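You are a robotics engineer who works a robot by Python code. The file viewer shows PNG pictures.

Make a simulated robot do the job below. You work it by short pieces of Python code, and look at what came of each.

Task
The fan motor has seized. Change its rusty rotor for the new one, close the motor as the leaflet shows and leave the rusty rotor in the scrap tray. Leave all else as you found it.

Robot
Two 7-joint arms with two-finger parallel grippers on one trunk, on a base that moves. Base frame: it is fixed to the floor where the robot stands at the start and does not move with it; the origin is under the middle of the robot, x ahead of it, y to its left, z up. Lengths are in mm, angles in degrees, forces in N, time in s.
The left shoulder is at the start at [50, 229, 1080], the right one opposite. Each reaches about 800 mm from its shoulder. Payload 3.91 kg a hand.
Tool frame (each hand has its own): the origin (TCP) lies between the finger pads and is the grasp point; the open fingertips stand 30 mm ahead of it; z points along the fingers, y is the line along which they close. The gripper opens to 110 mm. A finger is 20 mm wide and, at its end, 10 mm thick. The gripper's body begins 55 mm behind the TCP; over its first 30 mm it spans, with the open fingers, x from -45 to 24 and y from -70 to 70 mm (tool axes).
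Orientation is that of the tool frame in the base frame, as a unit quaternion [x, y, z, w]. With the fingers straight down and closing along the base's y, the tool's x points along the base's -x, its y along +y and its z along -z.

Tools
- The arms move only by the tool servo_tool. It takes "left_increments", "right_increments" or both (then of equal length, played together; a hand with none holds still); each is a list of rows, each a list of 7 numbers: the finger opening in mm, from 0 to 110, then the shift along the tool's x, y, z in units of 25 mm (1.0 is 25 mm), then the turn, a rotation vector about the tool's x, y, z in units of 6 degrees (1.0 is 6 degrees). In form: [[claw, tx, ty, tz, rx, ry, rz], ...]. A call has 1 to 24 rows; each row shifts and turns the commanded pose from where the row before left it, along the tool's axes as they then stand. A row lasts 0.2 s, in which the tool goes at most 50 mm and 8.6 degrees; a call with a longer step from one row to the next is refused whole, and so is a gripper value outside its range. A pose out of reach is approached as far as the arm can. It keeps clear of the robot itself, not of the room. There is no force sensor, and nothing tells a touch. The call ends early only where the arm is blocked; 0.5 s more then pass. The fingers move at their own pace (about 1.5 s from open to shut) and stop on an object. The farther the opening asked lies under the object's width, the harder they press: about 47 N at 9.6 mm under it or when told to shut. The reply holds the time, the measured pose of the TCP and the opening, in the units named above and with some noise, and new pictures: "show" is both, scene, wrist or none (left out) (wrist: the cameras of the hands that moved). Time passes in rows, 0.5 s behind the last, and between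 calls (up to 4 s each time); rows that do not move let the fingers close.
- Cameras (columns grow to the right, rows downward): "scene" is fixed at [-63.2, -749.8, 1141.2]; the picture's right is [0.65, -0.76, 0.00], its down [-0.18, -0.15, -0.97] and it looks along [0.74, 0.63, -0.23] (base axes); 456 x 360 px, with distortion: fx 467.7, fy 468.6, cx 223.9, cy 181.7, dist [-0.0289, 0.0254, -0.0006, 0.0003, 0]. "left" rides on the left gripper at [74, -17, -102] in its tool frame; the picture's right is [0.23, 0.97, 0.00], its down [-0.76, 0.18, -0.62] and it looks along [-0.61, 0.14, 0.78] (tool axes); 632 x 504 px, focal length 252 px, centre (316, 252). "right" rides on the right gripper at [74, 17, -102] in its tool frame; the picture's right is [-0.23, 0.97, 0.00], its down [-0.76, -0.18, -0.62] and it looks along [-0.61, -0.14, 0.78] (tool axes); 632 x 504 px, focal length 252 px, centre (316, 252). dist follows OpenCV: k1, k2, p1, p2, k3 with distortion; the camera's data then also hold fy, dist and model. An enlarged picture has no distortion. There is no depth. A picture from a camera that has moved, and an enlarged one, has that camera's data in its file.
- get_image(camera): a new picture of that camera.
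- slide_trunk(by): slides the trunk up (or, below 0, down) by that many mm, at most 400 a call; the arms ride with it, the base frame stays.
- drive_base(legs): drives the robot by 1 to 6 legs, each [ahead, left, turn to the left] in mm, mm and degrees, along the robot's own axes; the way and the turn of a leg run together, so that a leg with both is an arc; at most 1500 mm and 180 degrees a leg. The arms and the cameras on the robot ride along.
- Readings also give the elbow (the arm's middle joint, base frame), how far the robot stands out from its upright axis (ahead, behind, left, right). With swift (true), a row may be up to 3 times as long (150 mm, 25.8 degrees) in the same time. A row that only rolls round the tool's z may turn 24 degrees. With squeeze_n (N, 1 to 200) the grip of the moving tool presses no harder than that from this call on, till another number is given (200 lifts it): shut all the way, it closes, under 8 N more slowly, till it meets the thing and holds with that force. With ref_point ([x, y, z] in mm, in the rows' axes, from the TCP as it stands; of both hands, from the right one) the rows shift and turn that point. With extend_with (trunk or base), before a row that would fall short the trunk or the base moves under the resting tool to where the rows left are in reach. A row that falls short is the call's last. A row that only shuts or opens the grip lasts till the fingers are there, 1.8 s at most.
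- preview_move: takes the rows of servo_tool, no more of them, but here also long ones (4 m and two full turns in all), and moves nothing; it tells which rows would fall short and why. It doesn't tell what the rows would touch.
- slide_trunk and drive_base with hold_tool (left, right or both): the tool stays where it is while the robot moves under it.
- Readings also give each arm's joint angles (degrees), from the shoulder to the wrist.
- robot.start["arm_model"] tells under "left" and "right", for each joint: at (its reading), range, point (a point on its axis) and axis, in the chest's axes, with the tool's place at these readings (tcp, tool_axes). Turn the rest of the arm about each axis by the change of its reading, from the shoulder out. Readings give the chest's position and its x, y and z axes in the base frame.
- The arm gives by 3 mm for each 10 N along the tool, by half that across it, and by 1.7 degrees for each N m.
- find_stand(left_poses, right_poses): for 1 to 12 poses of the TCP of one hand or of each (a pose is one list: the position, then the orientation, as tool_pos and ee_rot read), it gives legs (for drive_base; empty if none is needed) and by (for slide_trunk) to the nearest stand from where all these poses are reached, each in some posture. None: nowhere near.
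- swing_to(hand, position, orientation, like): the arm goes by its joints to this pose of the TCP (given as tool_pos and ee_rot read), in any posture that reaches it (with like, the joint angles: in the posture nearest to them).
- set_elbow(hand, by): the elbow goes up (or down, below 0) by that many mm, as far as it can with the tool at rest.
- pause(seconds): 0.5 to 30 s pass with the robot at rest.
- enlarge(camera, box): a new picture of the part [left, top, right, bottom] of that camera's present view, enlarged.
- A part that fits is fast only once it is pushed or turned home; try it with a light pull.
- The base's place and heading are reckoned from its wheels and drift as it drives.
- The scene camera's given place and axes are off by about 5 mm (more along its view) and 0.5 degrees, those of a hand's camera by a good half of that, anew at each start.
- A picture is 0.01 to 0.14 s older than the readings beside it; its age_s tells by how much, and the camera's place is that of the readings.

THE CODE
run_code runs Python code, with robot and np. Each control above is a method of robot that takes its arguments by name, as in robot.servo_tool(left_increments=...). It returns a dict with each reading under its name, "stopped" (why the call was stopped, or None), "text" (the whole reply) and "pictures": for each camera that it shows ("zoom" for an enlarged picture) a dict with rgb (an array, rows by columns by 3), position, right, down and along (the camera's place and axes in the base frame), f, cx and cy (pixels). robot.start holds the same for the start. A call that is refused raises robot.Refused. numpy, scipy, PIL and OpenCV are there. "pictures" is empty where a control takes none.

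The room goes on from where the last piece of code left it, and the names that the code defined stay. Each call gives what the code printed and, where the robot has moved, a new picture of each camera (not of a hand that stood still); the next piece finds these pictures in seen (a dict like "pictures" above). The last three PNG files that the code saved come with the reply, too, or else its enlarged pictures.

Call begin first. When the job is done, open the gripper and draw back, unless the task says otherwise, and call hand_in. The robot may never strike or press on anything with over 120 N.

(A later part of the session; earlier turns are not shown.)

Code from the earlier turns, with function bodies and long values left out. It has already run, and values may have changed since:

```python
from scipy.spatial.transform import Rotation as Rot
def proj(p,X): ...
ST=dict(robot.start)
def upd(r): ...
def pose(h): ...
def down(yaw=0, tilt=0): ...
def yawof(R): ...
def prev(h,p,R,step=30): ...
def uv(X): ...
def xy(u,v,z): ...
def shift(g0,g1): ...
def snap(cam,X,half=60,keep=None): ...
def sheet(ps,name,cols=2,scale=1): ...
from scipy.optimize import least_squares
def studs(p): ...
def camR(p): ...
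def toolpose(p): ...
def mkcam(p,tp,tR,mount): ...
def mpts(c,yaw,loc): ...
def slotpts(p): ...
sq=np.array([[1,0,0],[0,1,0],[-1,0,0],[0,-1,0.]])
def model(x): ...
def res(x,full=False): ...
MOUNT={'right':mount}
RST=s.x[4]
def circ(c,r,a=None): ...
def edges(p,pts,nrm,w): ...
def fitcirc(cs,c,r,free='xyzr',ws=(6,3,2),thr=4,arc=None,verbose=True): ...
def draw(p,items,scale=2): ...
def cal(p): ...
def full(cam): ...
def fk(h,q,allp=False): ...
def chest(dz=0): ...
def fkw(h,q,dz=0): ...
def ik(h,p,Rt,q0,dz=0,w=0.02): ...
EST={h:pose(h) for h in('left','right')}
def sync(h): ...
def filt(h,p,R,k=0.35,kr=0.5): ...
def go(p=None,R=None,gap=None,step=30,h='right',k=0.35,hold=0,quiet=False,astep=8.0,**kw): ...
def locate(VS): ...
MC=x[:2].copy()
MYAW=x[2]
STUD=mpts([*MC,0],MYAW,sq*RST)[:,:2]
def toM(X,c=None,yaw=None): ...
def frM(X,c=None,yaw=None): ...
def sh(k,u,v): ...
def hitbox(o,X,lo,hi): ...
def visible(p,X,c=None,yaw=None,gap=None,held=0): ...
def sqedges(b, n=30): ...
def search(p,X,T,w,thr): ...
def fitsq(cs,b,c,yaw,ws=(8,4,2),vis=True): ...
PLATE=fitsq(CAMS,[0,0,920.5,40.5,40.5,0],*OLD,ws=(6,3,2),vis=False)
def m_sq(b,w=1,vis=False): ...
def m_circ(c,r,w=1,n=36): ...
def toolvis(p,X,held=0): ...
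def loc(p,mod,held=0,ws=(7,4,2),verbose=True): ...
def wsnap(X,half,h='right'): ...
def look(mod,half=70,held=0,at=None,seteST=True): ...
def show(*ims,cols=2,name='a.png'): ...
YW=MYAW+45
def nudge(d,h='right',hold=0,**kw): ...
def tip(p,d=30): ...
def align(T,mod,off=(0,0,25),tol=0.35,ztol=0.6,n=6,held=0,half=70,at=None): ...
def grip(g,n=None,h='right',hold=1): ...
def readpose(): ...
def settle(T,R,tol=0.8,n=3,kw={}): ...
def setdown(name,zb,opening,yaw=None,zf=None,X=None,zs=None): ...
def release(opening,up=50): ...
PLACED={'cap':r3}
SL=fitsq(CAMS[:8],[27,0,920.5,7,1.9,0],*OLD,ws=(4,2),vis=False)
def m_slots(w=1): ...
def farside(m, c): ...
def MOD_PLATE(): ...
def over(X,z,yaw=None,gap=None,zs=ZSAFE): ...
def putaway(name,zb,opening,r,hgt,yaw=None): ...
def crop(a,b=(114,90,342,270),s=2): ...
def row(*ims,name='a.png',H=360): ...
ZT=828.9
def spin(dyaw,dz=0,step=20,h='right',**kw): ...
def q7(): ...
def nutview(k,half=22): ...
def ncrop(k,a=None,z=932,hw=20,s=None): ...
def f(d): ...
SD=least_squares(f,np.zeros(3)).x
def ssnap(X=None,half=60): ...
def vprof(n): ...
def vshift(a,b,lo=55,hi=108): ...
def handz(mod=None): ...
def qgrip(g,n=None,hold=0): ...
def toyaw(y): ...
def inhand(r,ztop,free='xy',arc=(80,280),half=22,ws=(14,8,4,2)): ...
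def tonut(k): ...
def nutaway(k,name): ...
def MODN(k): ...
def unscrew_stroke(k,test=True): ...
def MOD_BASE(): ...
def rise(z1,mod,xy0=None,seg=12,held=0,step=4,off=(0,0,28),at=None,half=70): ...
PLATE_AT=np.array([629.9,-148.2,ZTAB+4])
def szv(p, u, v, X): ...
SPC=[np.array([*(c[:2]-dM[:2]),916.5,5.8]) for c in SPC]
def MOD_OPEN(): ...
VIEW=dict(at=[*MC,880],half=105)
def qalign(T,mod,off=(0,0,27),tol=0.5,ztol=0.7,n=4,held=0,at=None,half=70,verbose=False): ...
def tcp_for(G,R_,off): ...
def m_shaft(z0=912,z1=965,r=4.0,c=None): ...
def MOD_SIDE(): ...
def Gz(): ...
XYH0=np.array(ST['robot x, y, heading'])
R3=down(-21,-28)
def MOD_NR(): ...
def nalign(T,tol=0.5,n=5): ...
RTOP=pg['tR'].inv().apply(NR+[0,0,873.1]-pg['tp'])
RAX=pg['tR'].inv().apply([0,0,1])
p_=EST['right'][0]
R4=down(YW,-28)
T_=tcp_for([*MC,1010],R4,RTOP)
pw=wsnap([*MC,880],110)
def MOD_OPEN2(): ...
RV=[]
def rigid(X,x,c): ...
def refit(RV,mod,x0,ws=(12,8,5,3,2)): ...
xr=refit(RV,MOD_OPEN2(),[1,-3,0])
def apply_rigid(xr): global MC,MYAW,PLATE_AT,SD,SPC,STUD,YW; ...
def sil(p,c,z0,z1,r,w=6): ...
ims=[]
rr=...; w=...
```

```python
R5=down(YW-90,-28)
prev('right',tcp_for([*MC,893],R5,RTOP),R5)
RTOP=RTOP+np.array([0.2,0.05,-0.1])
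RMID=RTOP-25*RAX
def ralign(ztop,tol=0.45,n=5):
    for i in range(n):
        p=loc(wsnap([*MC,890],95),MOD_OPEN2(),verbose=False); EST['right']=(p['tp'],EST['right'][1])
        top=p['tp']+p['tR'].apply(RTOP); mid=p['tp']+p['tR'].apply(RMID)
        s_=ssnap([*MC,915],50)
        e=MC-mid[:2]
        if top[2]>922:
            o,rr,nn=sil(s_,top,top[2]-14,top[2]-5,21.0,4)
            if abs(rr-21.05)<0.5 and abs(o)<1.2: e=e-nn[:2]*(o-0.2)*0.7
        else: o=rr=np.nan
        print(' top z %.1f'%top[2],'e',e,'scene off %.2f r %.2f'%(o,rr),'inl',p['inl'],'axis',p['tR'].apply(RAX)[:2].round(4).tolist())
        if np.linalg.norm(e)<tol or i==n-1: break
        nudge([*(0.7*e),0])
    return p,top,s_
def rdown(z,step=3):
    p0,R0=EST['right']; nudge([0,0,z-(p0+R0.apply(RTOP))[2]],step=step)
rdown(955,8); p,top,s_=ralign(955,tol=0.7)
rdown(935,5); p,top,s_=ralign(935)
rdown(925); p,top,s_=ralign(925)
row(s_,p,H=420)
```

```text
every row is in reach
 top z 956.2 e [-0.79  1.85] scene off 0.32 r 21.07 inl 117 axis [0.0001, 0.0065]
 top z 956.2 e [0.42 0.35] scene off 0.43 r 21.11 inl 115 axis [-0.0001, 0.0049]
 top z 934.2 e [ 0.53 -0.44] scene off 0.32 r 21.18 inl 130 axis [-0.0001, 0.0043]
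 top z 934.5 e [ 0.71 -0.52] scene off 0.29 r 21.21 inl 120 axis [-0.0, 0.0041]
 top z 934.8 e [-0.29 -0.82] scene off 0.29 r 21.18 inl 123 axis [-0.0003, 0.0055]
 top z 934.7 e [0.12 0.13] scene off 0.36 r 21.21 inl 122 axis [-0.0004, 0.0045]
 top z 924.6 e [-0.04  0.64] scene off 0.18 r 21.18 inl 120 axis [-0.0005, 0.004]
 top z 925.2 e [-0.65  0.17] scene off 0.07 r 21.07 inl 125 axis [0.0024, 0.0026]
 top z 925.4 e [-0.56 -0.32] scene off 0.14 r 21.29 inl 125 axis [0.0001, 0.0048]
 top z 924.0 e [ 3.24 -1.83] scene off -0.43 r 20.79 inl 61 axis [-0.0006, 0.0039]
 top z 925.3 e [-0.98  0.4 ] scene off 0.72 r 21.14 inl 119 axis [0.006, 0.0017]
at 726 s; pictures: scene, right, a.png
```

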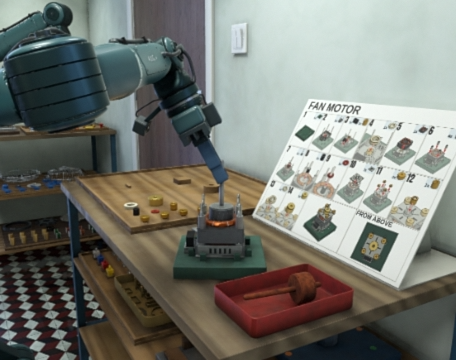

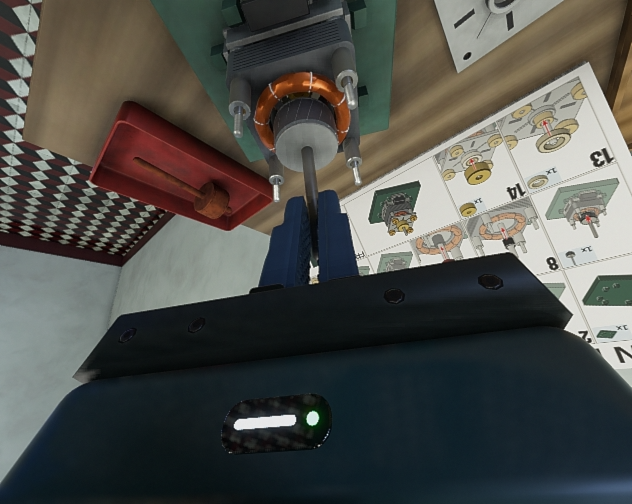

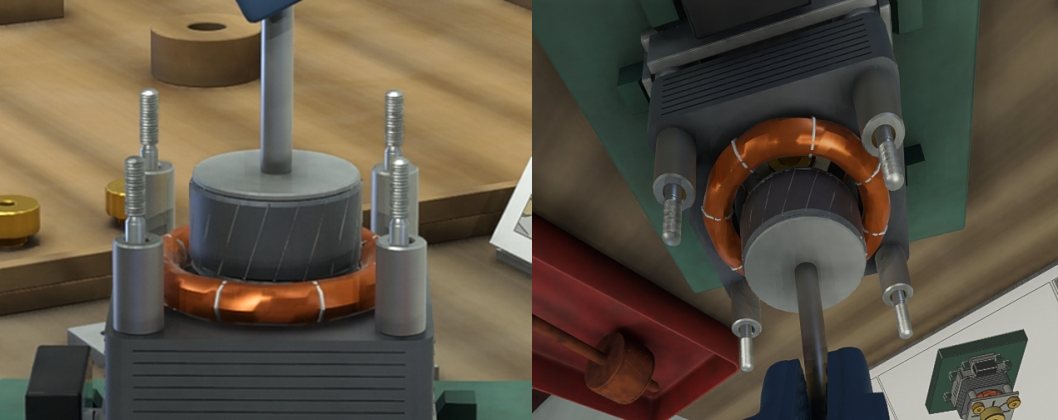

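```python
_loc=loc
def loc(p,mod,held=0,ws=(7,4,2),verbose=True):
    best=None
    starts=[(0,0,0),(1.2,0,0),(-1.2,0,0),(0,1.2,0),(0,-1.2,0),(0,0,1.5),(0,0,-1.5)]
    for i,d in enumerate(starts):
        c=_loc2(p,mod,held,ws,np.array(d,float))
        if best is None or c['inl']>best['inl']: best=c
        if best['inl']/max(best['n'],1)>0.75 and np.abs(best['x'][:3]).max()<1.8: break
    c=best
    if verbose: print('loc tp',c['tp'],'vs reading',c['x'][:3],'inl',c['inl'],'/',c['n'],'tilt',(c['tR']*down(yawof(c['tR'])).inv()).as_rotvec(degrees=True)[:2])
    return c
def _loc2(p,mod,held,ws,d0):
    tp0,tR0=p['tp'],p['tR']; x=np.r_[d0,0,0,0]; mount=MOUNT[p['cam']]
    def cam(x):
        Rr=Rot.from_rotvec(x[3:],degrees=True)*tR0
        q=mkcam(p,tp0+x[:3],Rr,mount); q['tp']=tp0+x[:3]; q['tR']=Rr; return q
    for w in ws:
        c=cam(x); E=[]
        for X,T,wt,vis in mod:
            q,n,ok=search(c,X,T,w,2.5); ok&=toolvis(c,X,held)
            if vis: ok&=visible(c,X)
            E.append((X[ok],q[ok],n[ok],np.full(ok.sum(),wt)))
        X,q,n,wt=[np.concatenate(a) for a in zip(*E)]
        def f(x):
            e=((proj(cam(x),X)-q)*n).sum(1); e=np.sign(e)*np.sqrt(np.log1p((e/0.6)**2))
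            return np.concatenate([e*wt*0.5,x/[.6,.6,.6,.08,.08,.08]])
        s=least_squares(f,x); x=s.x
    c=cam(x); e=((proj(c,X)-q)*n).sum(1)
    c['inl']=int((np.abs(e)<0.8).sum()); c['n']=len(e); c['x']=x
    return c
def clipn(e,m):
    n=np.linalg.norm(e); return e if n<=m else e*m/n
def ralign(ztop,tol=0.5,n=4):
    for i in range(n):
        p=loc(wsnap([*MC,890],95),MOD_OPEN2(),verbose=False); EST['right']=(p['tp'],EST['right'][1])
        top=p['tp']+p['tR'].apply(RTOP); mid=p['tp']+p['tR'].apply(RMID)
        e=MC-mid[:2]
        print(' top z %.1f'%top[2],'e',e,'inl',p['inl'],p['n'],'axis',p['tR'].apply(RAX)[:2].round(4).tolist())
        if np.linalg.norm(e)<tol or i==n-1: break
        nudge([*clipn(0.6*e,0.9),0])
    return p,top,ssnap([*MC,915],50)
p,top,s_=ralign(925)
for z in (919,913):
    rdown(z,2); p,top,s_=ralign(z,tol=0.55,n=3)
row(s_,p,H=400)
```

```text
top z 925.4 e [-0.73  0.11] inl 122 158 axis [0.0059, 0.0016]
 top z 925.4 e [-0.77  0.06] inl 120 156 axis [0.0024, 0.002]
 top z 925.4 e [-0.78  0.06] inl 119 156 axis [0.0024, 0.0021]
 top z 925.0 e [-0.08  0.21] inl 119 157 axis [-0.0005, 0.0026]
 top z 919.6 e [-0.13  0.58] inl 122 154 axis [-0.0009, 0.0031]
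 top z 919.4 e [0.28 0.27] inl 117 156 axis [-0.0003, 0.005]
 top z 912.7 e [-0.35  0.56] inl 114 156 axis [-0.0006, 0.0029]
 top z 912.6 e [-0.34  0.57] inl 112 157 axis [-0.0008, 0.0031]
 top z 912.4 e [0.13 0.36] inl 106 154 axis [0.001, 0.0055]
at 730 s; pictures: scene, right, a.png
```

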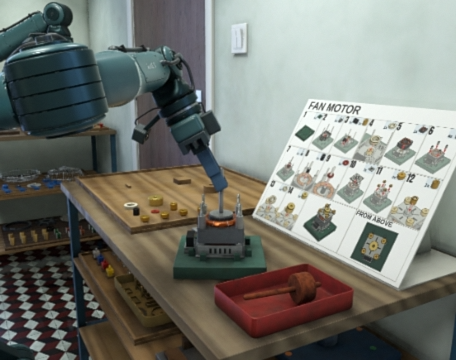

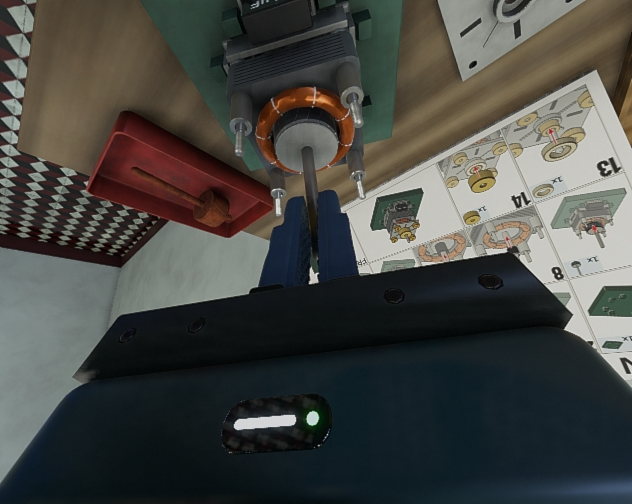

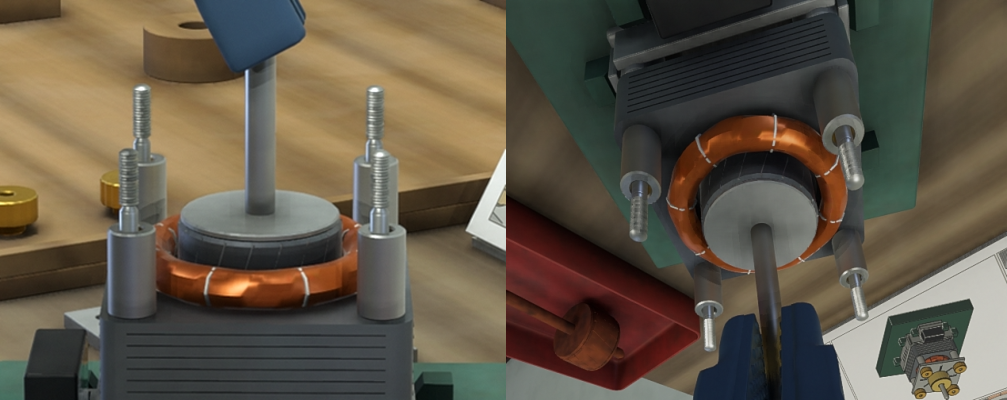

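```python
zc=top[2]
for dz in (3,3,3,3,3,2,1.5,1.5):
    nudge([0,0,-dz],step=1.5); zc-=dz
    p=loc(wsnap([*MC,890],95),MOD_OPEN2(),verbose=False)
    top=p['tp']+p['tR'].apply(RTOP); mid=p['tp']+p['tR'].apply(RMID)
    print('cmd %.1f top z %.1f'%(zc,top[2]),'e',MC-mid[:2],p['inl'])
    if top[2]-zc>1.8: break
row(ssnap([*MC,925],50),p,H=400)
```

```text
cmd 909.4 top z 910.4 e [ 0.39 -0.06] 103
cmd 906.4 top z 906.7 e [ 0.69 -0.28] 107
cmd 903.4 top z 904.1 e [0.4  0.27] 90
cmd 900.4 top z 901.8 e [0.07 0.63] 102
cmd 897.4 top z 898.4 e [0.19 0.2 ] 104
cmd 895.4 top z 896.0 e [ 0.58 -0.35] 96
cmd 893.9 top z 895.3 e [ 0.52 -0.35] 94
cmd 892.4 top z 895.2 e [ 0.47 -0.09] 100
at 735 s; pictures: scene, right, a.png
```

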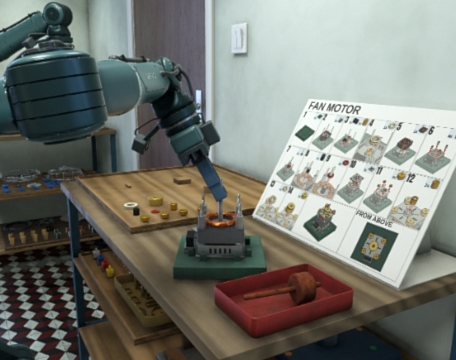

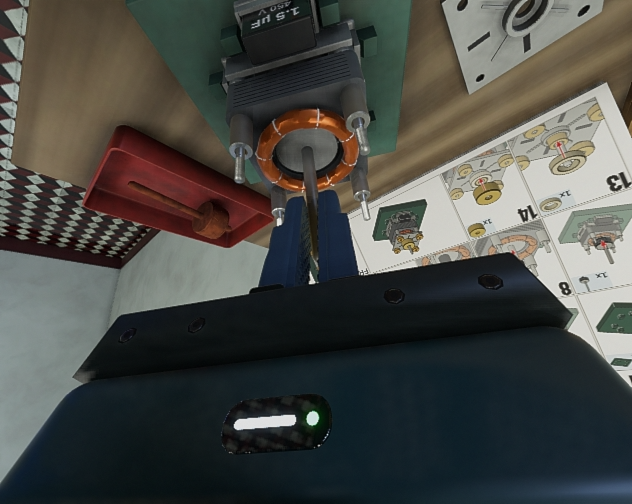

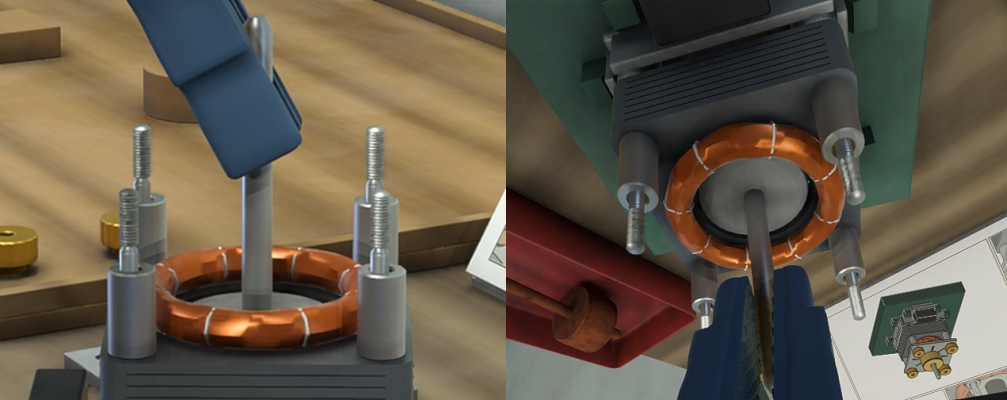

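```python
nudge([0,0,2.0],step=2)
grip(14,hold=1); grip(26,hold=2)
nudge([0,0,20],step=5); nudge([0,0,45],step=12)
go([*MC,1035],down(YW-90),astep=6)
OV2=[]
for yw in (YW-90,YW):
    go([*MC,1015],down(yw),hold=2,quiet=True)
    pw=loc(wsnap([*MC,870],115),MOD_OPEN2())
    z=snap('right',[*MC,912],58); q=mkcam(z,pw['tp'],pw['tR'],MOUNT['right']); q['tp'],q['tR'],q['gap']=pw['tp'],pw['tR'],26; OV2.append(q)
EST['right']=(pw['tp'],EST['right'][1])
b2=fitcirc(OV2,[*MC,895],20.29,free='xyz',ws=(6,3,2),arc=(60,300)); print(b2[:2]-MC)
s_=ssnap([*MC,935],50)
for z0 in (905,930,955): print(z0,sil(s_,MC,z0,z0+12,4.0,5)[:2],[sil(q,MC,z0,z0+12,4.0,8)[:2] for q in OV2])
row(draw(OV2[0],[b2,[*MC,973]],1),draw(OV2[1],[b2,[*MC,973]],1),s_,H=380)
```

```text
gap 14.1 pos [ 509.2 -247.1  962.8]
gap 25.8 pos [ 509.2 -247.2  962.8]
go [ 516.24 -256.28 1035.  ] err [-1.14  0.88  1.2 ] rot [-0.21  0.1   0.08] gap 25.8 q7 64.4
loc tp [ 514.65 -255.59 1015.21] vs reading [ 0.09 -0.35 -0.38] inl 118 / 146 tilt [-0.18  0.12]
loc tp [ 516.54 -255.52 1015.05] vs reading [-0.3   0.07 -0.11] inl 102 / 137 tilt [ 0.17 -0.04]
circle [ 516.16 -256.35  893.42   20.29] n 107 inl 0.59
[-0.07 -0.07]
905 (np.float64(0.28719247823773913), np.float64(3.8924487216032766)) [(np.float64(0.3992811754880769), np.float64(3.9072681223317454)), (np.float64(0.11273139584489297), np.float64(3.8846856317227467))]
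930 (np.float64(0.32085193330672657), np.float64(3.8575553711911508)) [(np.float64(0.46428132103803693), np.float64(3.894151113282011)), (np.float64(0.06407191258674398), np.float64(3.874634063336622))]
955 (np.float64(0.777640636653856), np.float64(3.5411039482389954)) [(np.float64(0.5179526598588284), np.float64(3.9057090765755347)), (np.float64(0.018416843342403573), np.float64(3.872084860014489))]
at 746 s; pictures: scene, right, a.png
```

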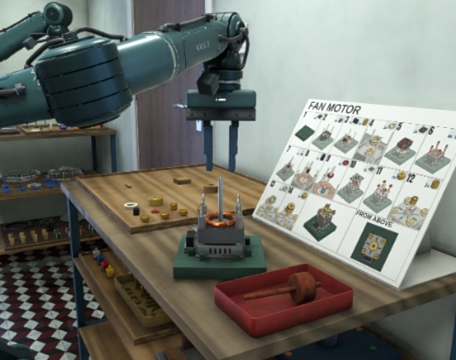

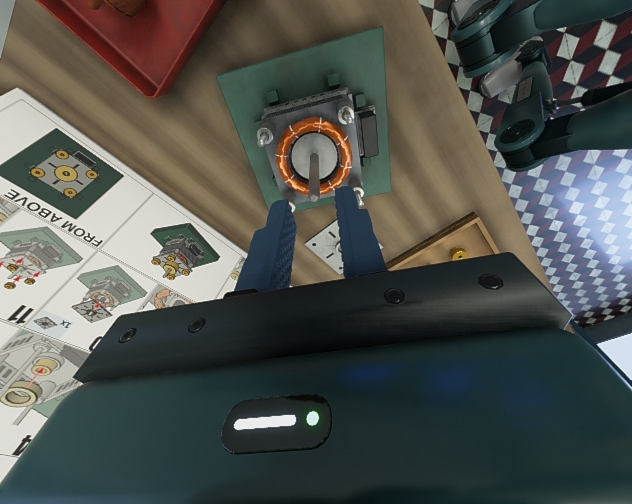

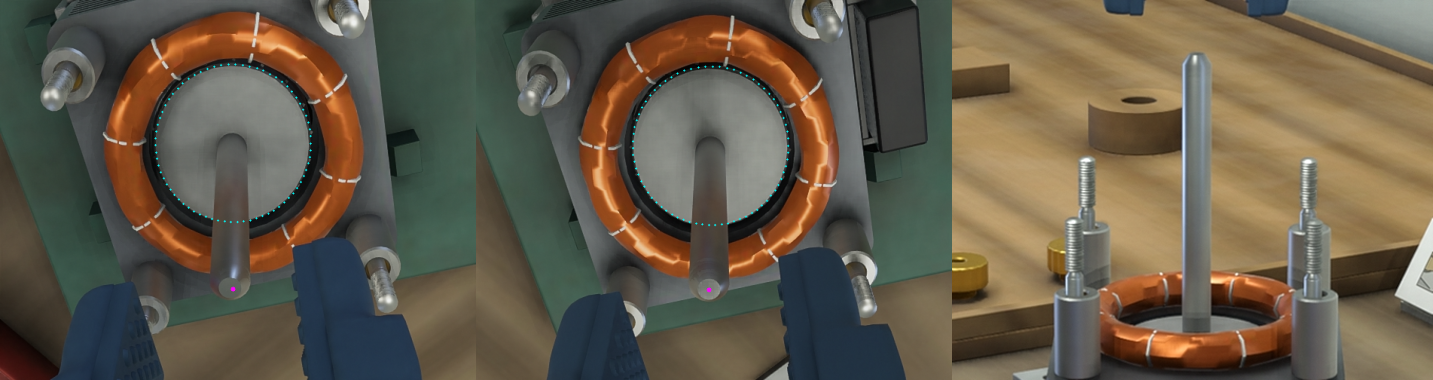

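```python
SH=MC+np.array([-0.25,-0.12])
def findtop(name,r,hgt,guess=None,ws=(14,8,4,2),half=28,arc=(70,290)):
    g=PLACED[name][:2] if guess is None else guess
    w=wsnap([*g,ZT+hgt],half)
    rr=fitcirc([w],[*g,ZT+hgt],r,free='xy',ws=ws,arc=arc,verbose=False)
    return rr,w
def pick(name,r,hgt,grip_depth,opening,sq_n,yaw=None):
    yaw=YW if yaw is None else yaw
    zt=ZT+hgt; ztcp=zt-grip_depth+30
    over(PLACED[name],zt+30+14,yaw=yaw,gap=opening)
    rr,w=findtop(name,r,hgt,ws=(24,14,8,4,2)); print('found',rr[:2]-PLACED[name][:2]); im0=draw(w,[rr],1)
    assert np.linalg.norm(rr[:2]-PLACED[name][:2])<4
    EST['right']=(w['tp'],EST['right'][1])
    nudge([*(rr[:2]-tip(w,44)[:2]),0]); nudge([0,0,ztcp+2-EST['right'][0][2]],step=6)
    for i in range(5):
        rr,w=findtop(name,r,hgt,rr[:2],ws=(12,6,3,2))
        zz=(w['tp'][2]+EST['right'][0][2])/2 if abs(w['tp'][2]-EST['right'][0][2])<2 else w['tp'][2]
        EST['right']=(np.array([*w['tp'][:2],zz]),EST['right'][1])
        e=np.array([*(rr[:2]-tip(w,27)[:2]),ztcp-zz]); print(' e',e)
        if np.linalg.norm(e[:2])<0.6 and abs(e[2])<0.5 or i==4: break
        nudge(e*[0.7,0.7,0.9])
    g=grip(0,sq_n,hold=3)
    zg=(readpose()[0][2]+EST['right'][0][2])/2; ztop=zg-zt; print('top at tool z %.2f'%ztop)
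    nudge([0,0,6],step=3); nudge([0,0,25],step=12)
    t,im=inhand(r,ztop,'xy',arc=(70,290))
    return t,im0,im
t,i0,i1=pick('sleeve',7.4,16,6,25,12)
row(i0,i1,crop(ssnap(tip(cal(full('right'))),30)),H=300)
```

```text
found [-1.28 -0.57]
 e [-0.29  0.63 -1.96]
 e [-1.18 -0.58 -0.05]
 e [-0.43 -0.38 -0.13]
gap 14.6 pos [582.4  51.9 868.9]
top at tool z 24.09
in hand top [-0.15  0.15 24.08] r 7.40
at 757 s; pictures: scene, right, a.png
```

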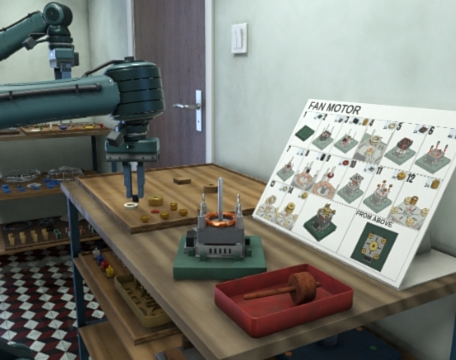

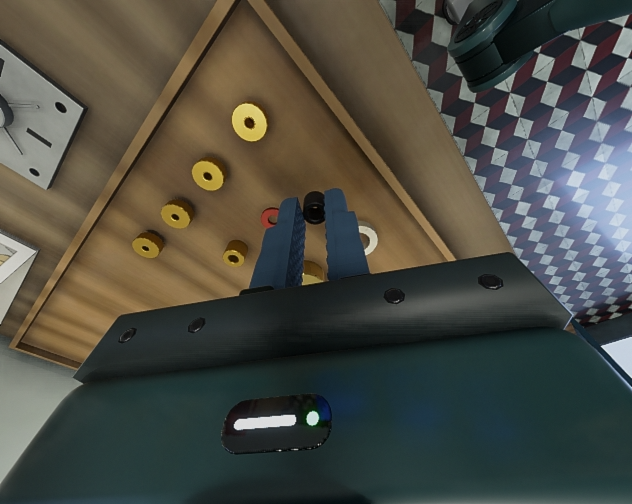

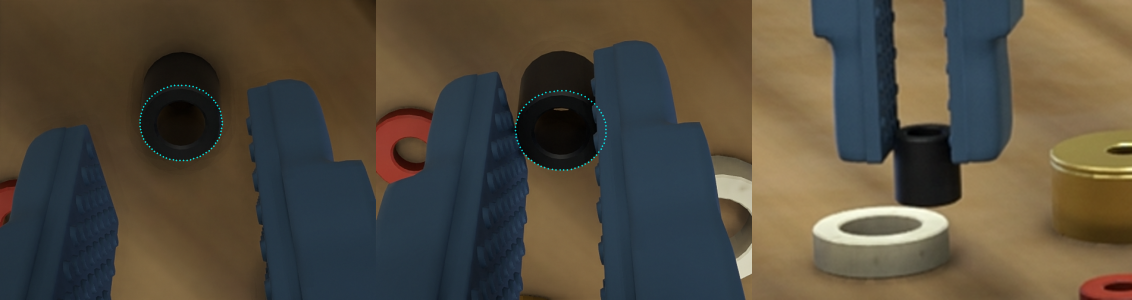

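```python
ZSH=973.3
def MOD_O(): return MOD_OPEN2()
def palign(C,off,mod,held,tol=0.45,n=5,view=None,mx=1.5):
    view=VIEW if view is None else view
    for i in range(n):
        p=loc(wsnap(view['at'],view['half']),mod(),held,verbose=False); EST['right']=(p['tp'],EST['right'][1])
        q=p['tp']+p['tR'].apply(off); e=C-q[:2]
        print(' z %.1f'%q[2],'e',e,'inl',p['inl'],p['n'])
        if np.linalg.norm(e)<tol or i==n-1: break
        nudge([*clipn((0.9 if np.linalg.norm(e)>1.2 else 0.6)*e,mx),0])
    return p,q
def hover(C,off,zbot,mod,held,view=None,yaw=None):
    yaw=YW if yaw is None else yaw
    over(C,max(zbot+off[2]+8,1012),yaw=yaw,zs=1040)
    p,q=palign(C,off,mod,held,tol=1.0,n=3,view=view,mx=4)
    nudge([0,0,zbot-q[2]],step=8)
    return palign(C,off,mod,held,view=view)
VIEW=dict(at=[*MC,880],half=105)
OFFP=np.array([t[0],t[1]*0.5,t[2]+16])
p,q=hover(SH,OFFP,ZSH+3,MOD_O,8)
s_=ssnap([*MC,975],30)
print('part',sil(s_,SH,q[2]+2,q[2]+7,7.4,5)[:2],'shaft',sil(s_,SH,945,965,3.9,5)[:2])
row(crop(s_),wsnap([*MC,972],22),H=380)
```

```text
z 985.0 e [-0.94 -0.94] inl 116 148
 z 984.6 e [-0.21 -0.14] inl 118 148
 z 976.0 e [0.08 1.49] inl 118 153
 z 976.5 e [-0.13  0.12] inl 112 148
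part (np.float64(0.6321077940706199), np.float64(7.400091292042679)) shaft (np.float64(0.46115306489358476), np.float64(3.9354192031372666))
at 763 s; pictures: scene, right, a.png
```

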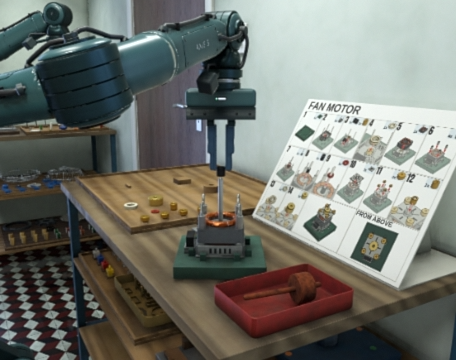

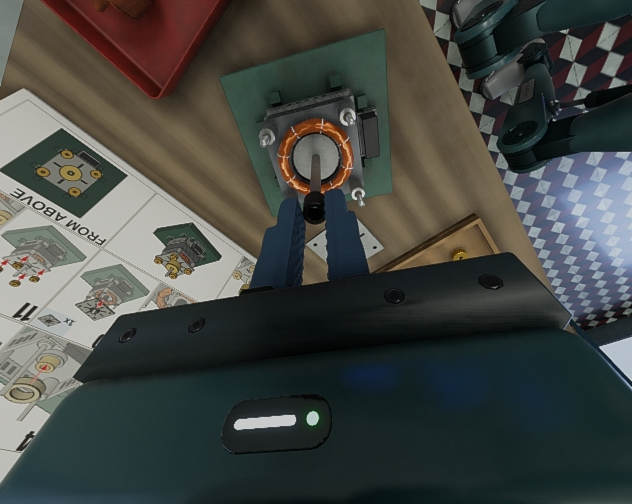

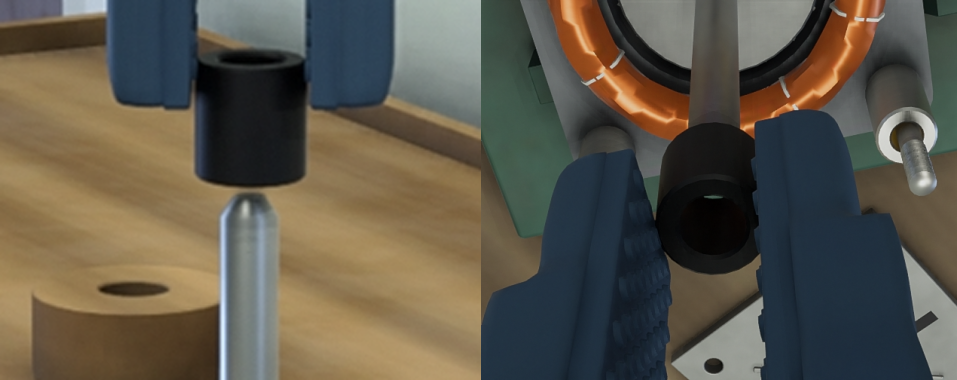

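```python
def lower(C,off,steps,mod,held,view=None,lag=1.9,corr=0.5):
    view=VIEW if view is None else view
    p0,R0=EST['right']; zc=(p0+R0.apply(off))[2]; e=np.zeros(2)
    for dz in steps:
        nudge([*clipn(corr*e,0.8),-dz],step=max(1.5,dz/3)); zc-=dz
        p=loc(wsnap(view['at'],view['half']),mod(),held,verbose=False); q=p['tp']+p['tR'].apply(off); e=C-q[:2]
        print(' cmd %.1f z %.1f'%(zc,q[2]),'e',e,'inl',p['inl'],'gap',ST['right_finger_gap'])
        if q[2]-zc>lag: print(' lagging'); break
        zc+=0.3*(q[2]-zc)
    EST['right']=(np.array([*p['tp'][:2],p['tp'][2]+zc-q[2]]),EST['right'][1])
    return p,q,zc
p,q,zc=lower(SH,OFFP,[2.5,2.5,2.5,3,5,7],MOD_O,8)
s1=ssnap([*MC,965],30)
if q[2]-zc<1.9:
    p,q,zc=lower(SH,OFFP,[10,10,10,10,q[2]-40-900,3,2,1.5],MOD_O,8)
row(crop(s1),crop(ssnap([*MC,910],30)),wsnap([*MC,908],28),H=330)
```

```text
cmd 974.0 z 974.1 e [1.15 0.26] inl 96 gap 14.6
 cmd 971.5 z 971.4 e [-0.18 -0.71] inl 90 gap 14.6
 cmd 969.0 z 968.8 e [-0.31 -0.92] inl 86 gap 14.6
 cmd 965.9 z 965.6 e [-0.8  -0.12] inl 98 gap 14.6
 cmd 960.8 z 960.6 e [-0.16  0.48] inl 102 gap 14.6
 cmd 953.8 z 954.0 e [-0.08  0.48] inl 102 gap 14.6
 cmd 943.8 z 944.6 e [0.04 0.68] inl 95 gap 14.6
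 cmd 934.1 z 934.3 e [ 0.01 -0.62] inl 101 gap 14.6
 cmd 924.1 z 924.4 e [0.09 0.54] inl 96 gap 14.6
 cmd 914.2 z 914.8 e [-0.54  0.05] inl 97 gap 14.6
 cmd 900.4 z 900.6 e [ 0.13 -0.53] inl 92 gap 14.6
 cmd 897.4 z 898.1 e [-0.12 -0.59] inl 94 gap 14.6
 cmd 895.6 z 896.0 e [-0.64  0.31] inl 94 gap 14.6
 cmd 894.2 z 895.1 e [-0.47  0.33] inl 90 gap 14.6
at 776 s; pictures: scene, right, a.png
```

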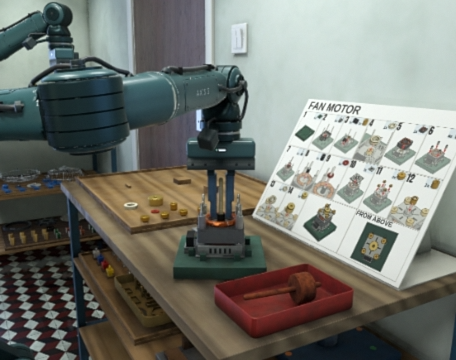

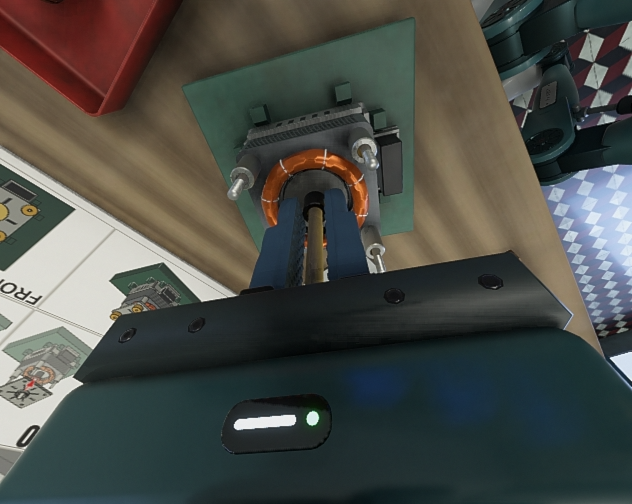

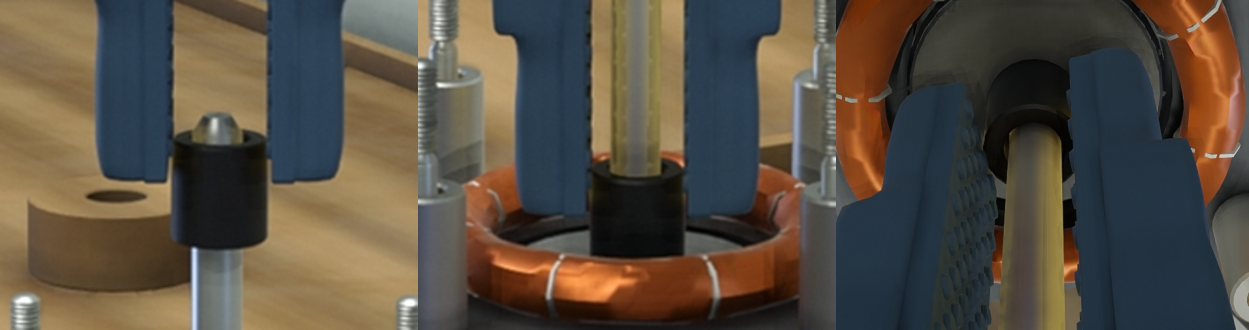

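```python
grip(22,hold=2)
a=crop(ssnap([*MC,910],30))
nudge([0,0,12],step=4); nudge([0,0,75],step=12)
b=crop(ssnap([*MC,910],30))
t,i0,i1=pick('washer',9.8,4,3.6,30,10)
row(a,b,i0,i1,H=280)
```

```text
gap 22.3 pos [ 516.  -257.6  934.2]
found [-0.43 -0.19]
 e [-1.06 -0.36 -2.05]
 e [-0.28  0.08 -0.76]
 e [ 0.63 -0.35 -0.46]
 e [ 0.71 -0.45 -0.42]
 e [-0.39  0.04  0.41]
gap 19.1 pos [625.3  35.4 858.8]
top at tool z 25.71
in hand top [ 0.03 -0.04 25.71] r 9.80
at 792 s; pictures: scene, right, a.png
```

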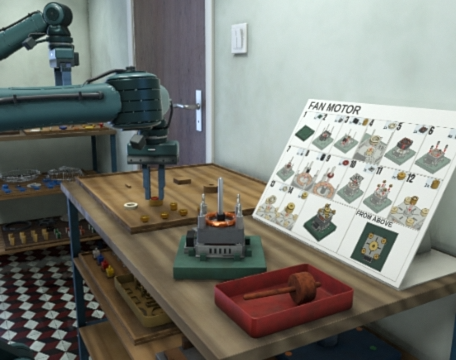

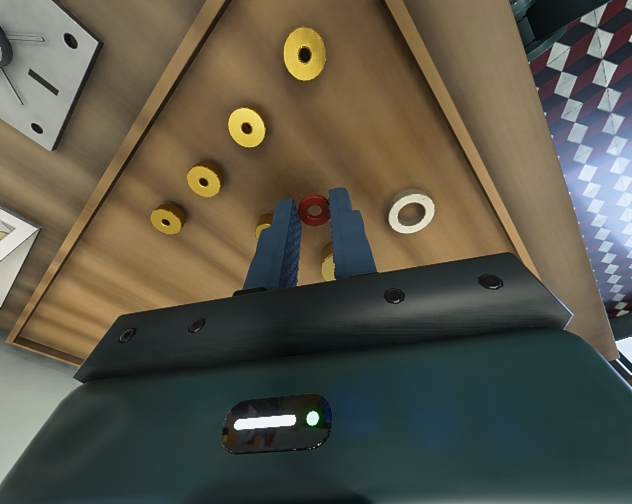

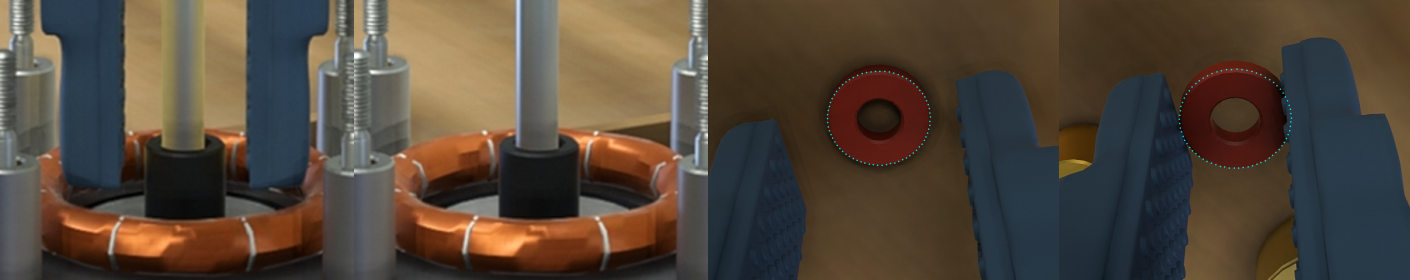

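```python
OFFP=np.array([t[0]+0.15,t[1]*0.5,30.1])
p,q=hover(SH,OFFP,ZSH+3.5,MOD_O,10)
s_=ssnap([*MC,975],30)
print('part',sil(s_,SH,q[2]+1,q[2]+3,9.8,5)[:2],'shaft',sil(s_,SH,945,965,3.9,5)[:2])
row(crop(s_),wsnap([*MC,972],22),H=340)
```

```text
z 983.3 e [-1.05 -0.76] inl 95 139
 z 984.2 e [0.1  0.05] inl 96 138
 z 976.4 e [-0.12  0.22] inl 92 119
part (np.float64(0.8086897183330619), np.float64(9.870460871583205)) shaft (np.float64(0.49621129560555544), np.float64(3.935433910028909))
at 798 s; pictures: scene, right, a.png
```

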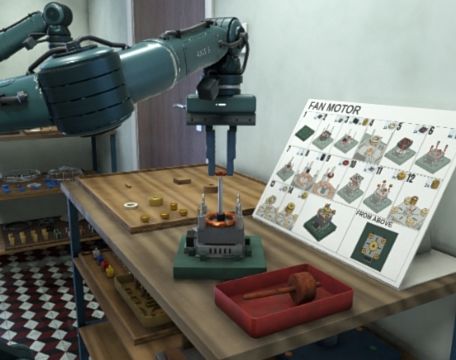

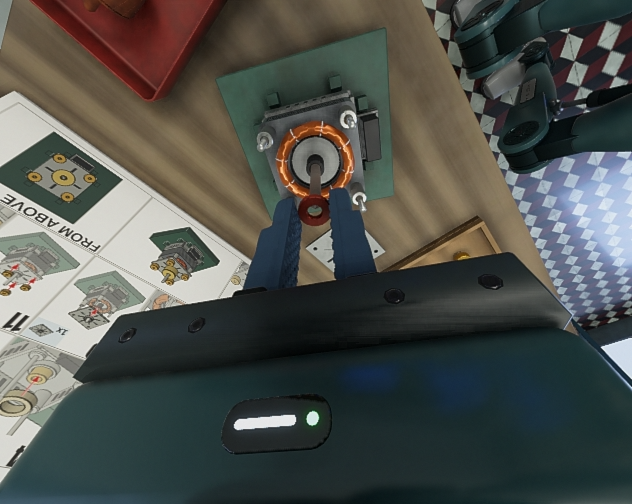

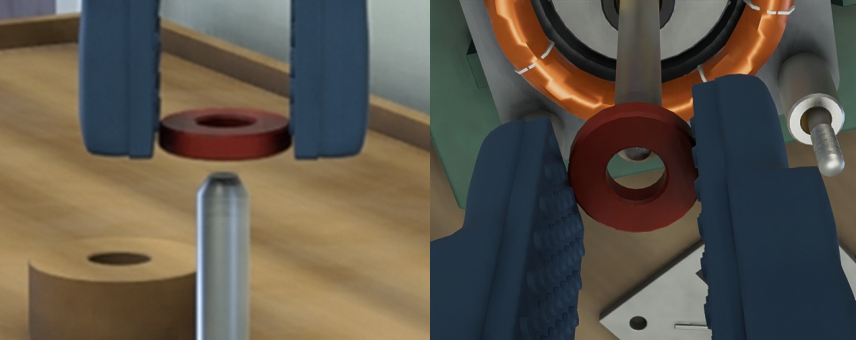

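```python
p,q,zc=lower(SH,OFFP,[2.5,2.5,2.5,3,5],MOD_O,10)
s1=ssnap([*MC,965],30)
if q[2]-zc<1.9:
    p,q,zc=lower(SH,OFFP,[10,10,10,q[2]-30-916,3,2,1.3],MOD_O,10)
row(crop(s1),crop(ssnap([*MC,912],30)),wsnap([*MC,912],28),H=300)
```

```text
cmd 973.9 z 976.4 e [0.83 0.72] inl 89 gap 19.1
 lagging
at 799 s; pictures: scene, a.png
```

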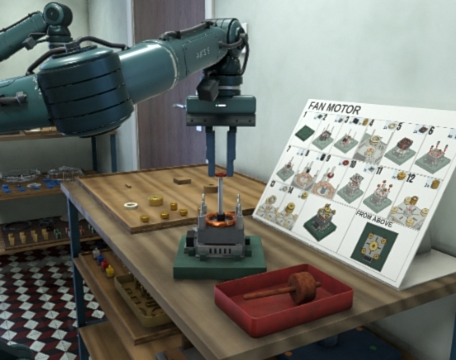

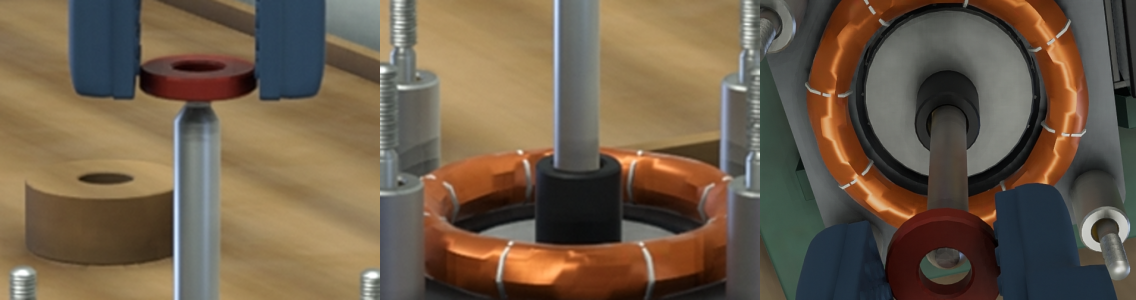

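```python
print(readpose()[0], p['x'])
p,q=palign(SH,OFFP,MOD_O,10)
p,q,zc=lower(SH,OFFP,[2.5,2.5,3,5],MOD_O,10,lag=2.3)
s1=ssnap([*MC,965],30)
row(crop(s1),wsnap([*MC,962],24),H=300)
```

```text
[ 514.46 -257.97 1006.76] [ 0.92  0.97 -0.31  0.   -0.05 -0.06]
 z 976.4 e [0.84 0.72] inl 89 121
 z 975.0 e [0.04 0.17] inl 93 122
 cmd 972.5 z 972.0 e [-0.02 -0.07] inl 94 gap 19.1
 cmd 969.9 z 971.6 e [-0.02 -0.01] inl 91 gap 19.1
 cmd 967.4 z 966.6 e [-0.2  -0.04] inl 93 gap 19.1
 cmd 962.2 z 961.7 e [ 0.33 -0.64] inl 91 gap 19.1
at 803 s; pictures: scene, right, a.png
```

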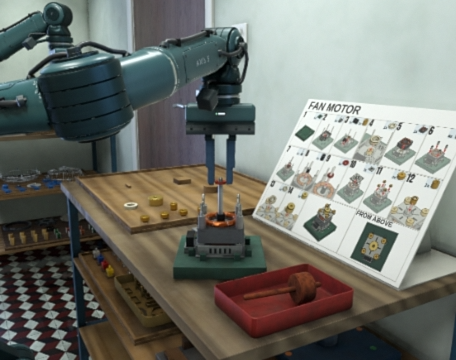

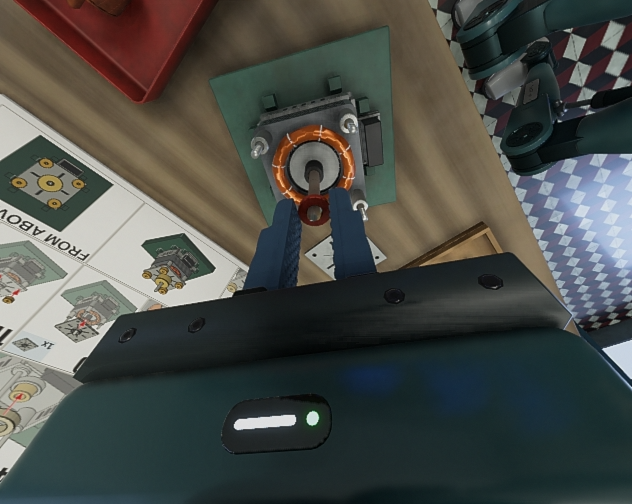

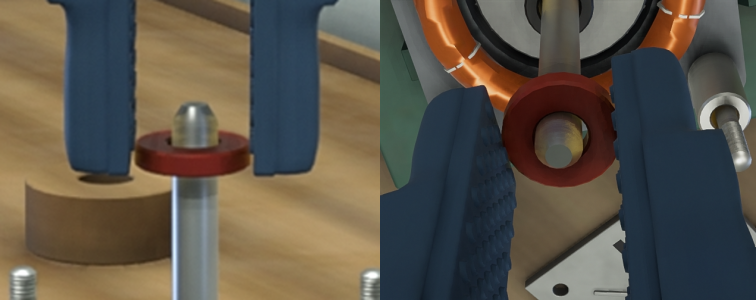

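```python
p,q,zc=lower(SH,OFFP,[9,9,9,9,q[2]-36-916,3,2,1.0],MOD_O,10,lag=2.3)
a=crop(ssnap([*MC,912],30))
if q[2]<912.2:
    grip(29,hold=2)
    nudge([0,0,12],step=4); nudge([0,0,70],step=12)
b=crop(ssnap([*MC,912],30))
row(a,b,wsnap([*MC,912],40),H=300)
```

```text
cmd 953.0 z 951.8 e [0.87 0.02] inl 86 gap 19.1
 cmd 943.6 z 944.5 e [-0.18 -0.04] inl 92 gap 19.1
 cmd 934.9 z 935.1 e [-0.03 -0.31] inl 92 gap 19.1
 cmd 926.0 z 926.3 e [-0.25  0.12] inl 90 gap 19.1
 cmd 916.4 z 916.8 e [-0.14  0.08] inl 92 gap 19.1
 cmd 913.5 z 914.5 e [-0.69 -0.46] inl 90 gap 19.1
 cmd 911.8 z 912.4 e [-0.51 -0.34] inl 94 gap 19.1
 cmd 911.0 z 910.6 e [-0.56 -0.34] inl 92 gap 19.1
gap 29.3 pos [ 515.8 -256.5  941. ]
at 814 s; pictures: scene, right, a.png
```

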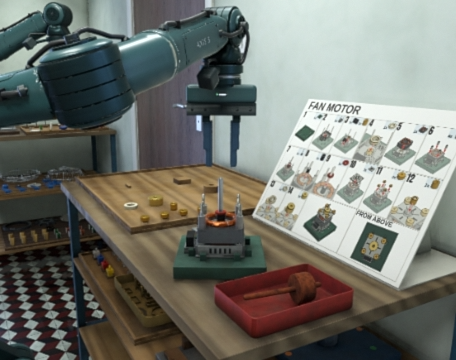

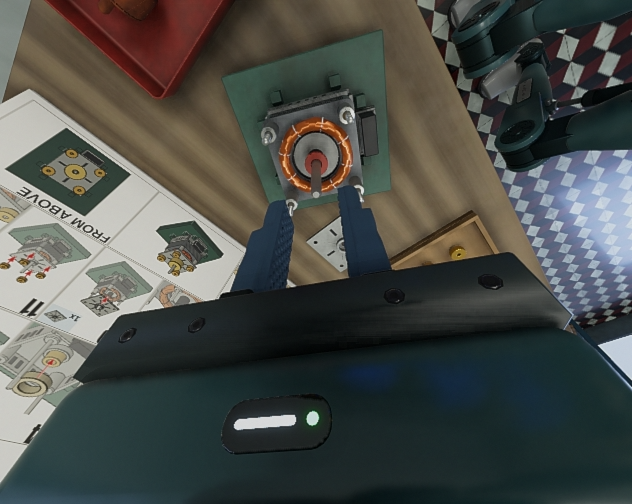

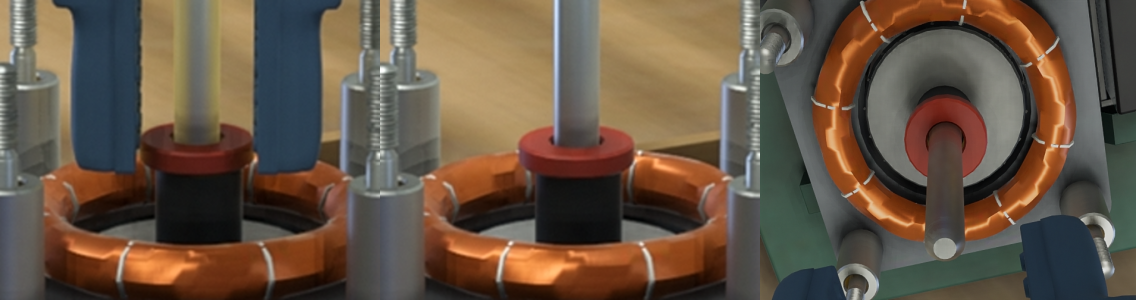

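```python
def plate_model():
    P,T=sqedges(np.array([0,0,0,PLATE[3],PLATE[4],0]),n=20); P=list(P);T=list(T); ne=len(P)
    hl,hw=SL[3],SL[4]
    for k in range(4):
        Rk=Rot.from_euler('z',90*k,degrees=True)
        for s_ in (1,-1):
            for t in np.linspace(-0.8,0.8,7): P.append(Rk.apply([SL[0]+t*hl,s_*hw,0.3])); T.append(Rk.apply([1,0,0]))
            for t in (-0.4,0,0.4): P.append(Rk.apply([SL[0]+s_*hl,t*hw,0.3])); T.append(Rk.apply([0,1,0]))
    return np.array(P),np.array(T),ne
PM,PT,NE=plate_model()
def fitplate(p,x0,free=(0,1,2,3),ws=(16,10,6,3,2),Rb=None):
    """x: centre xyz of the top face, yaw, tilt x, tilt y"""
    x=np.array(x0,float); free=list(free)
    def Rm(x): return Rot.from_rotvec([x[4],x[5],0],degrees=True)*Rot.from_euler('z',x[3],degrees=True)
    for w in ws:
        X=Rm(x).apply(PM)+x[:3]; T=Rm(x).apply(PT)
        q,n,ok=search(p,X,T,w,2.5); ok&=toolvis(p,X)
        out=X-x[:3]; nrm=np.cross(T,[0,0,1]); nrm*=np.sign((nrm*out).sum(1))[:,None]
        near=((p['position']-X)*nrm).sum(1)>2; near[NE:]=False; ok&=~near
        if w>6: ok[NE:]=False
        def f(y):
            z=x.copy(); z[free]=y; return ((proj(p,(Rm(z).apply(PM)+z[:3])[ok])-q[ok])*n[ok]).sum(1)
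        s=least_squares(f,x[free],loss='cauchy',f_scale=0.7); x[free]=s.x
    print('plate',x,'inl',(np.abs(s.fun)<0.8).sum(),len(s.fun))
    return x,Rm(x).apply(PM)+x[:3]
over(PLATE_AT,885,yaw=-21.3,gap=94)
w=wsnap(PLATE_AT,75)
xp,pts=fitplate(w,[*PLATE_AT,-21.3,0,0],free=(0,1,3))
xp2,pts=fitplate(w,xp,free=(0,1,2,3),ws=(4,2))
show(draw(w,[pts],1))
```

```text
plate [ 630.85 -151.83  824.9   -21.32    0.      0.  ] inl 140 140
plate [ 630.83 -151.81  824.96  -21.32    0.      0.  ] inl 140 140
at 819 s; pictures: scene, right, a.png
```

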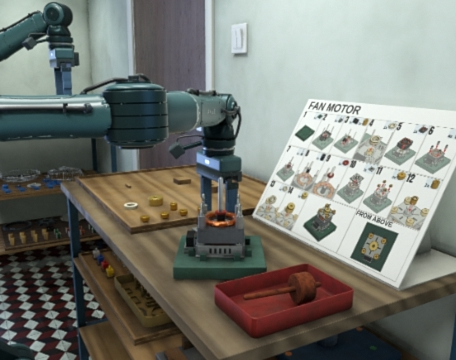

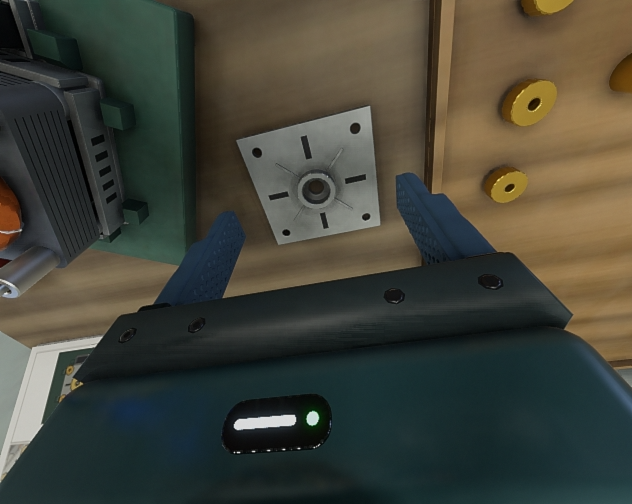

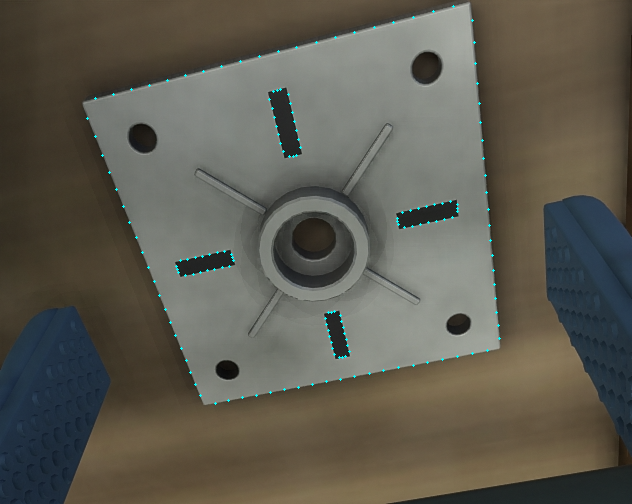

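```python
def rel_plate(xp,ws=(10,6,3,2)):
    w=wsnap(xp[:3],75); xp,pts=fitplate(w,xp,free=(0,1,2,3),ws=ws)
    t=w['tR'].inv().apply(xp[:3]-w['tp']); print('  in tool',t,'dyaw %.2f'%(xp[3]-yawof(w['tR'])))
    return xp,w,t,pts
EST['right']=(w['tp'],EST['right'][1]); xp=xp2
nudge([*(xp[:2]-w['tp'][:2]),xp[2]+31-w['tp'][2]],step=8)
for i in range(5):
    xp,w,t,pts=rel_plate(xp); EST['right']=(w['tp'],EST['right'][1])
    e=w['tR'].apply(t-[0,0,26.5])
    if np.linalg.norm(e[:2])<0.7 and abs(e[2])<0.35 or i==4: break
    nudge(e*0.8)
grip(0,20,hold=3)
nudge([0,0,6],step=2); nudge([0,0,30],step=10)
w=wsnap(tip(cal(full('right'))),75)
xh,pts=fitplate(w,[*(w['tp']+w['tR'].apply(t)),yawof(w['tR']),0,0],free=(0,1,2,3),ws=(10,6,3,2))
xh,pts=fitplate(w,xh,free=range(6),ws=(3,2))
PT_=w['tR'].inv().apply(xh[:3]-w['tp']); PDY=xh[3]-yawof(w['tR']); print(PT_,PDY,(w['tR']*down(yawof(w['tR'])).inv()).as_rotvec(degrees=True))
show(draw(w,[pts],1))
```

```text
plate [ 629.62 -151.6   825.1   -21.32    0.      0.  ] inl 140 140
  in tool [-1.06 -0.92 31.46] dyaw -0.05
plate [ 629.91 -151.35  824.84  -21.31    0.      0.  ] inl 140 140
  in tool [ 0.19  0.14 28.35] dyaw -0.04
plate [ 630.25 -151.74  825.52  -21.32    0.      0.  ] inl 140 140
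  in tool [ 0.6  -0.93 27.27] dyaw -0.06
plate [465.16 -87.13 825.33 -21.18   0.     0.  ] inl 0 0
  in tool [176.48  -0.14  25.17] dyaw 0.10
plate [464.17 -89.25 826.23 -23.41   0.     0.  ] inl 8 10
  in tool [39.54 -4.74 27.23] dyaw -3.33
gap 0.6 pos [ 498.3 -100.5  853.3]
plate [461.65 -83.89 859.39 -36.26   0.     0.  ] inl 0 0
plate [461.65 -83.89 859.39 -36.26   0.     0.  ] inl 0 0
[39.84  1.39 29.44] -14.738196809460952 [ 0.12 -0.16 -0.  ]
at 832 s; pictures: scene, right, a.png
```

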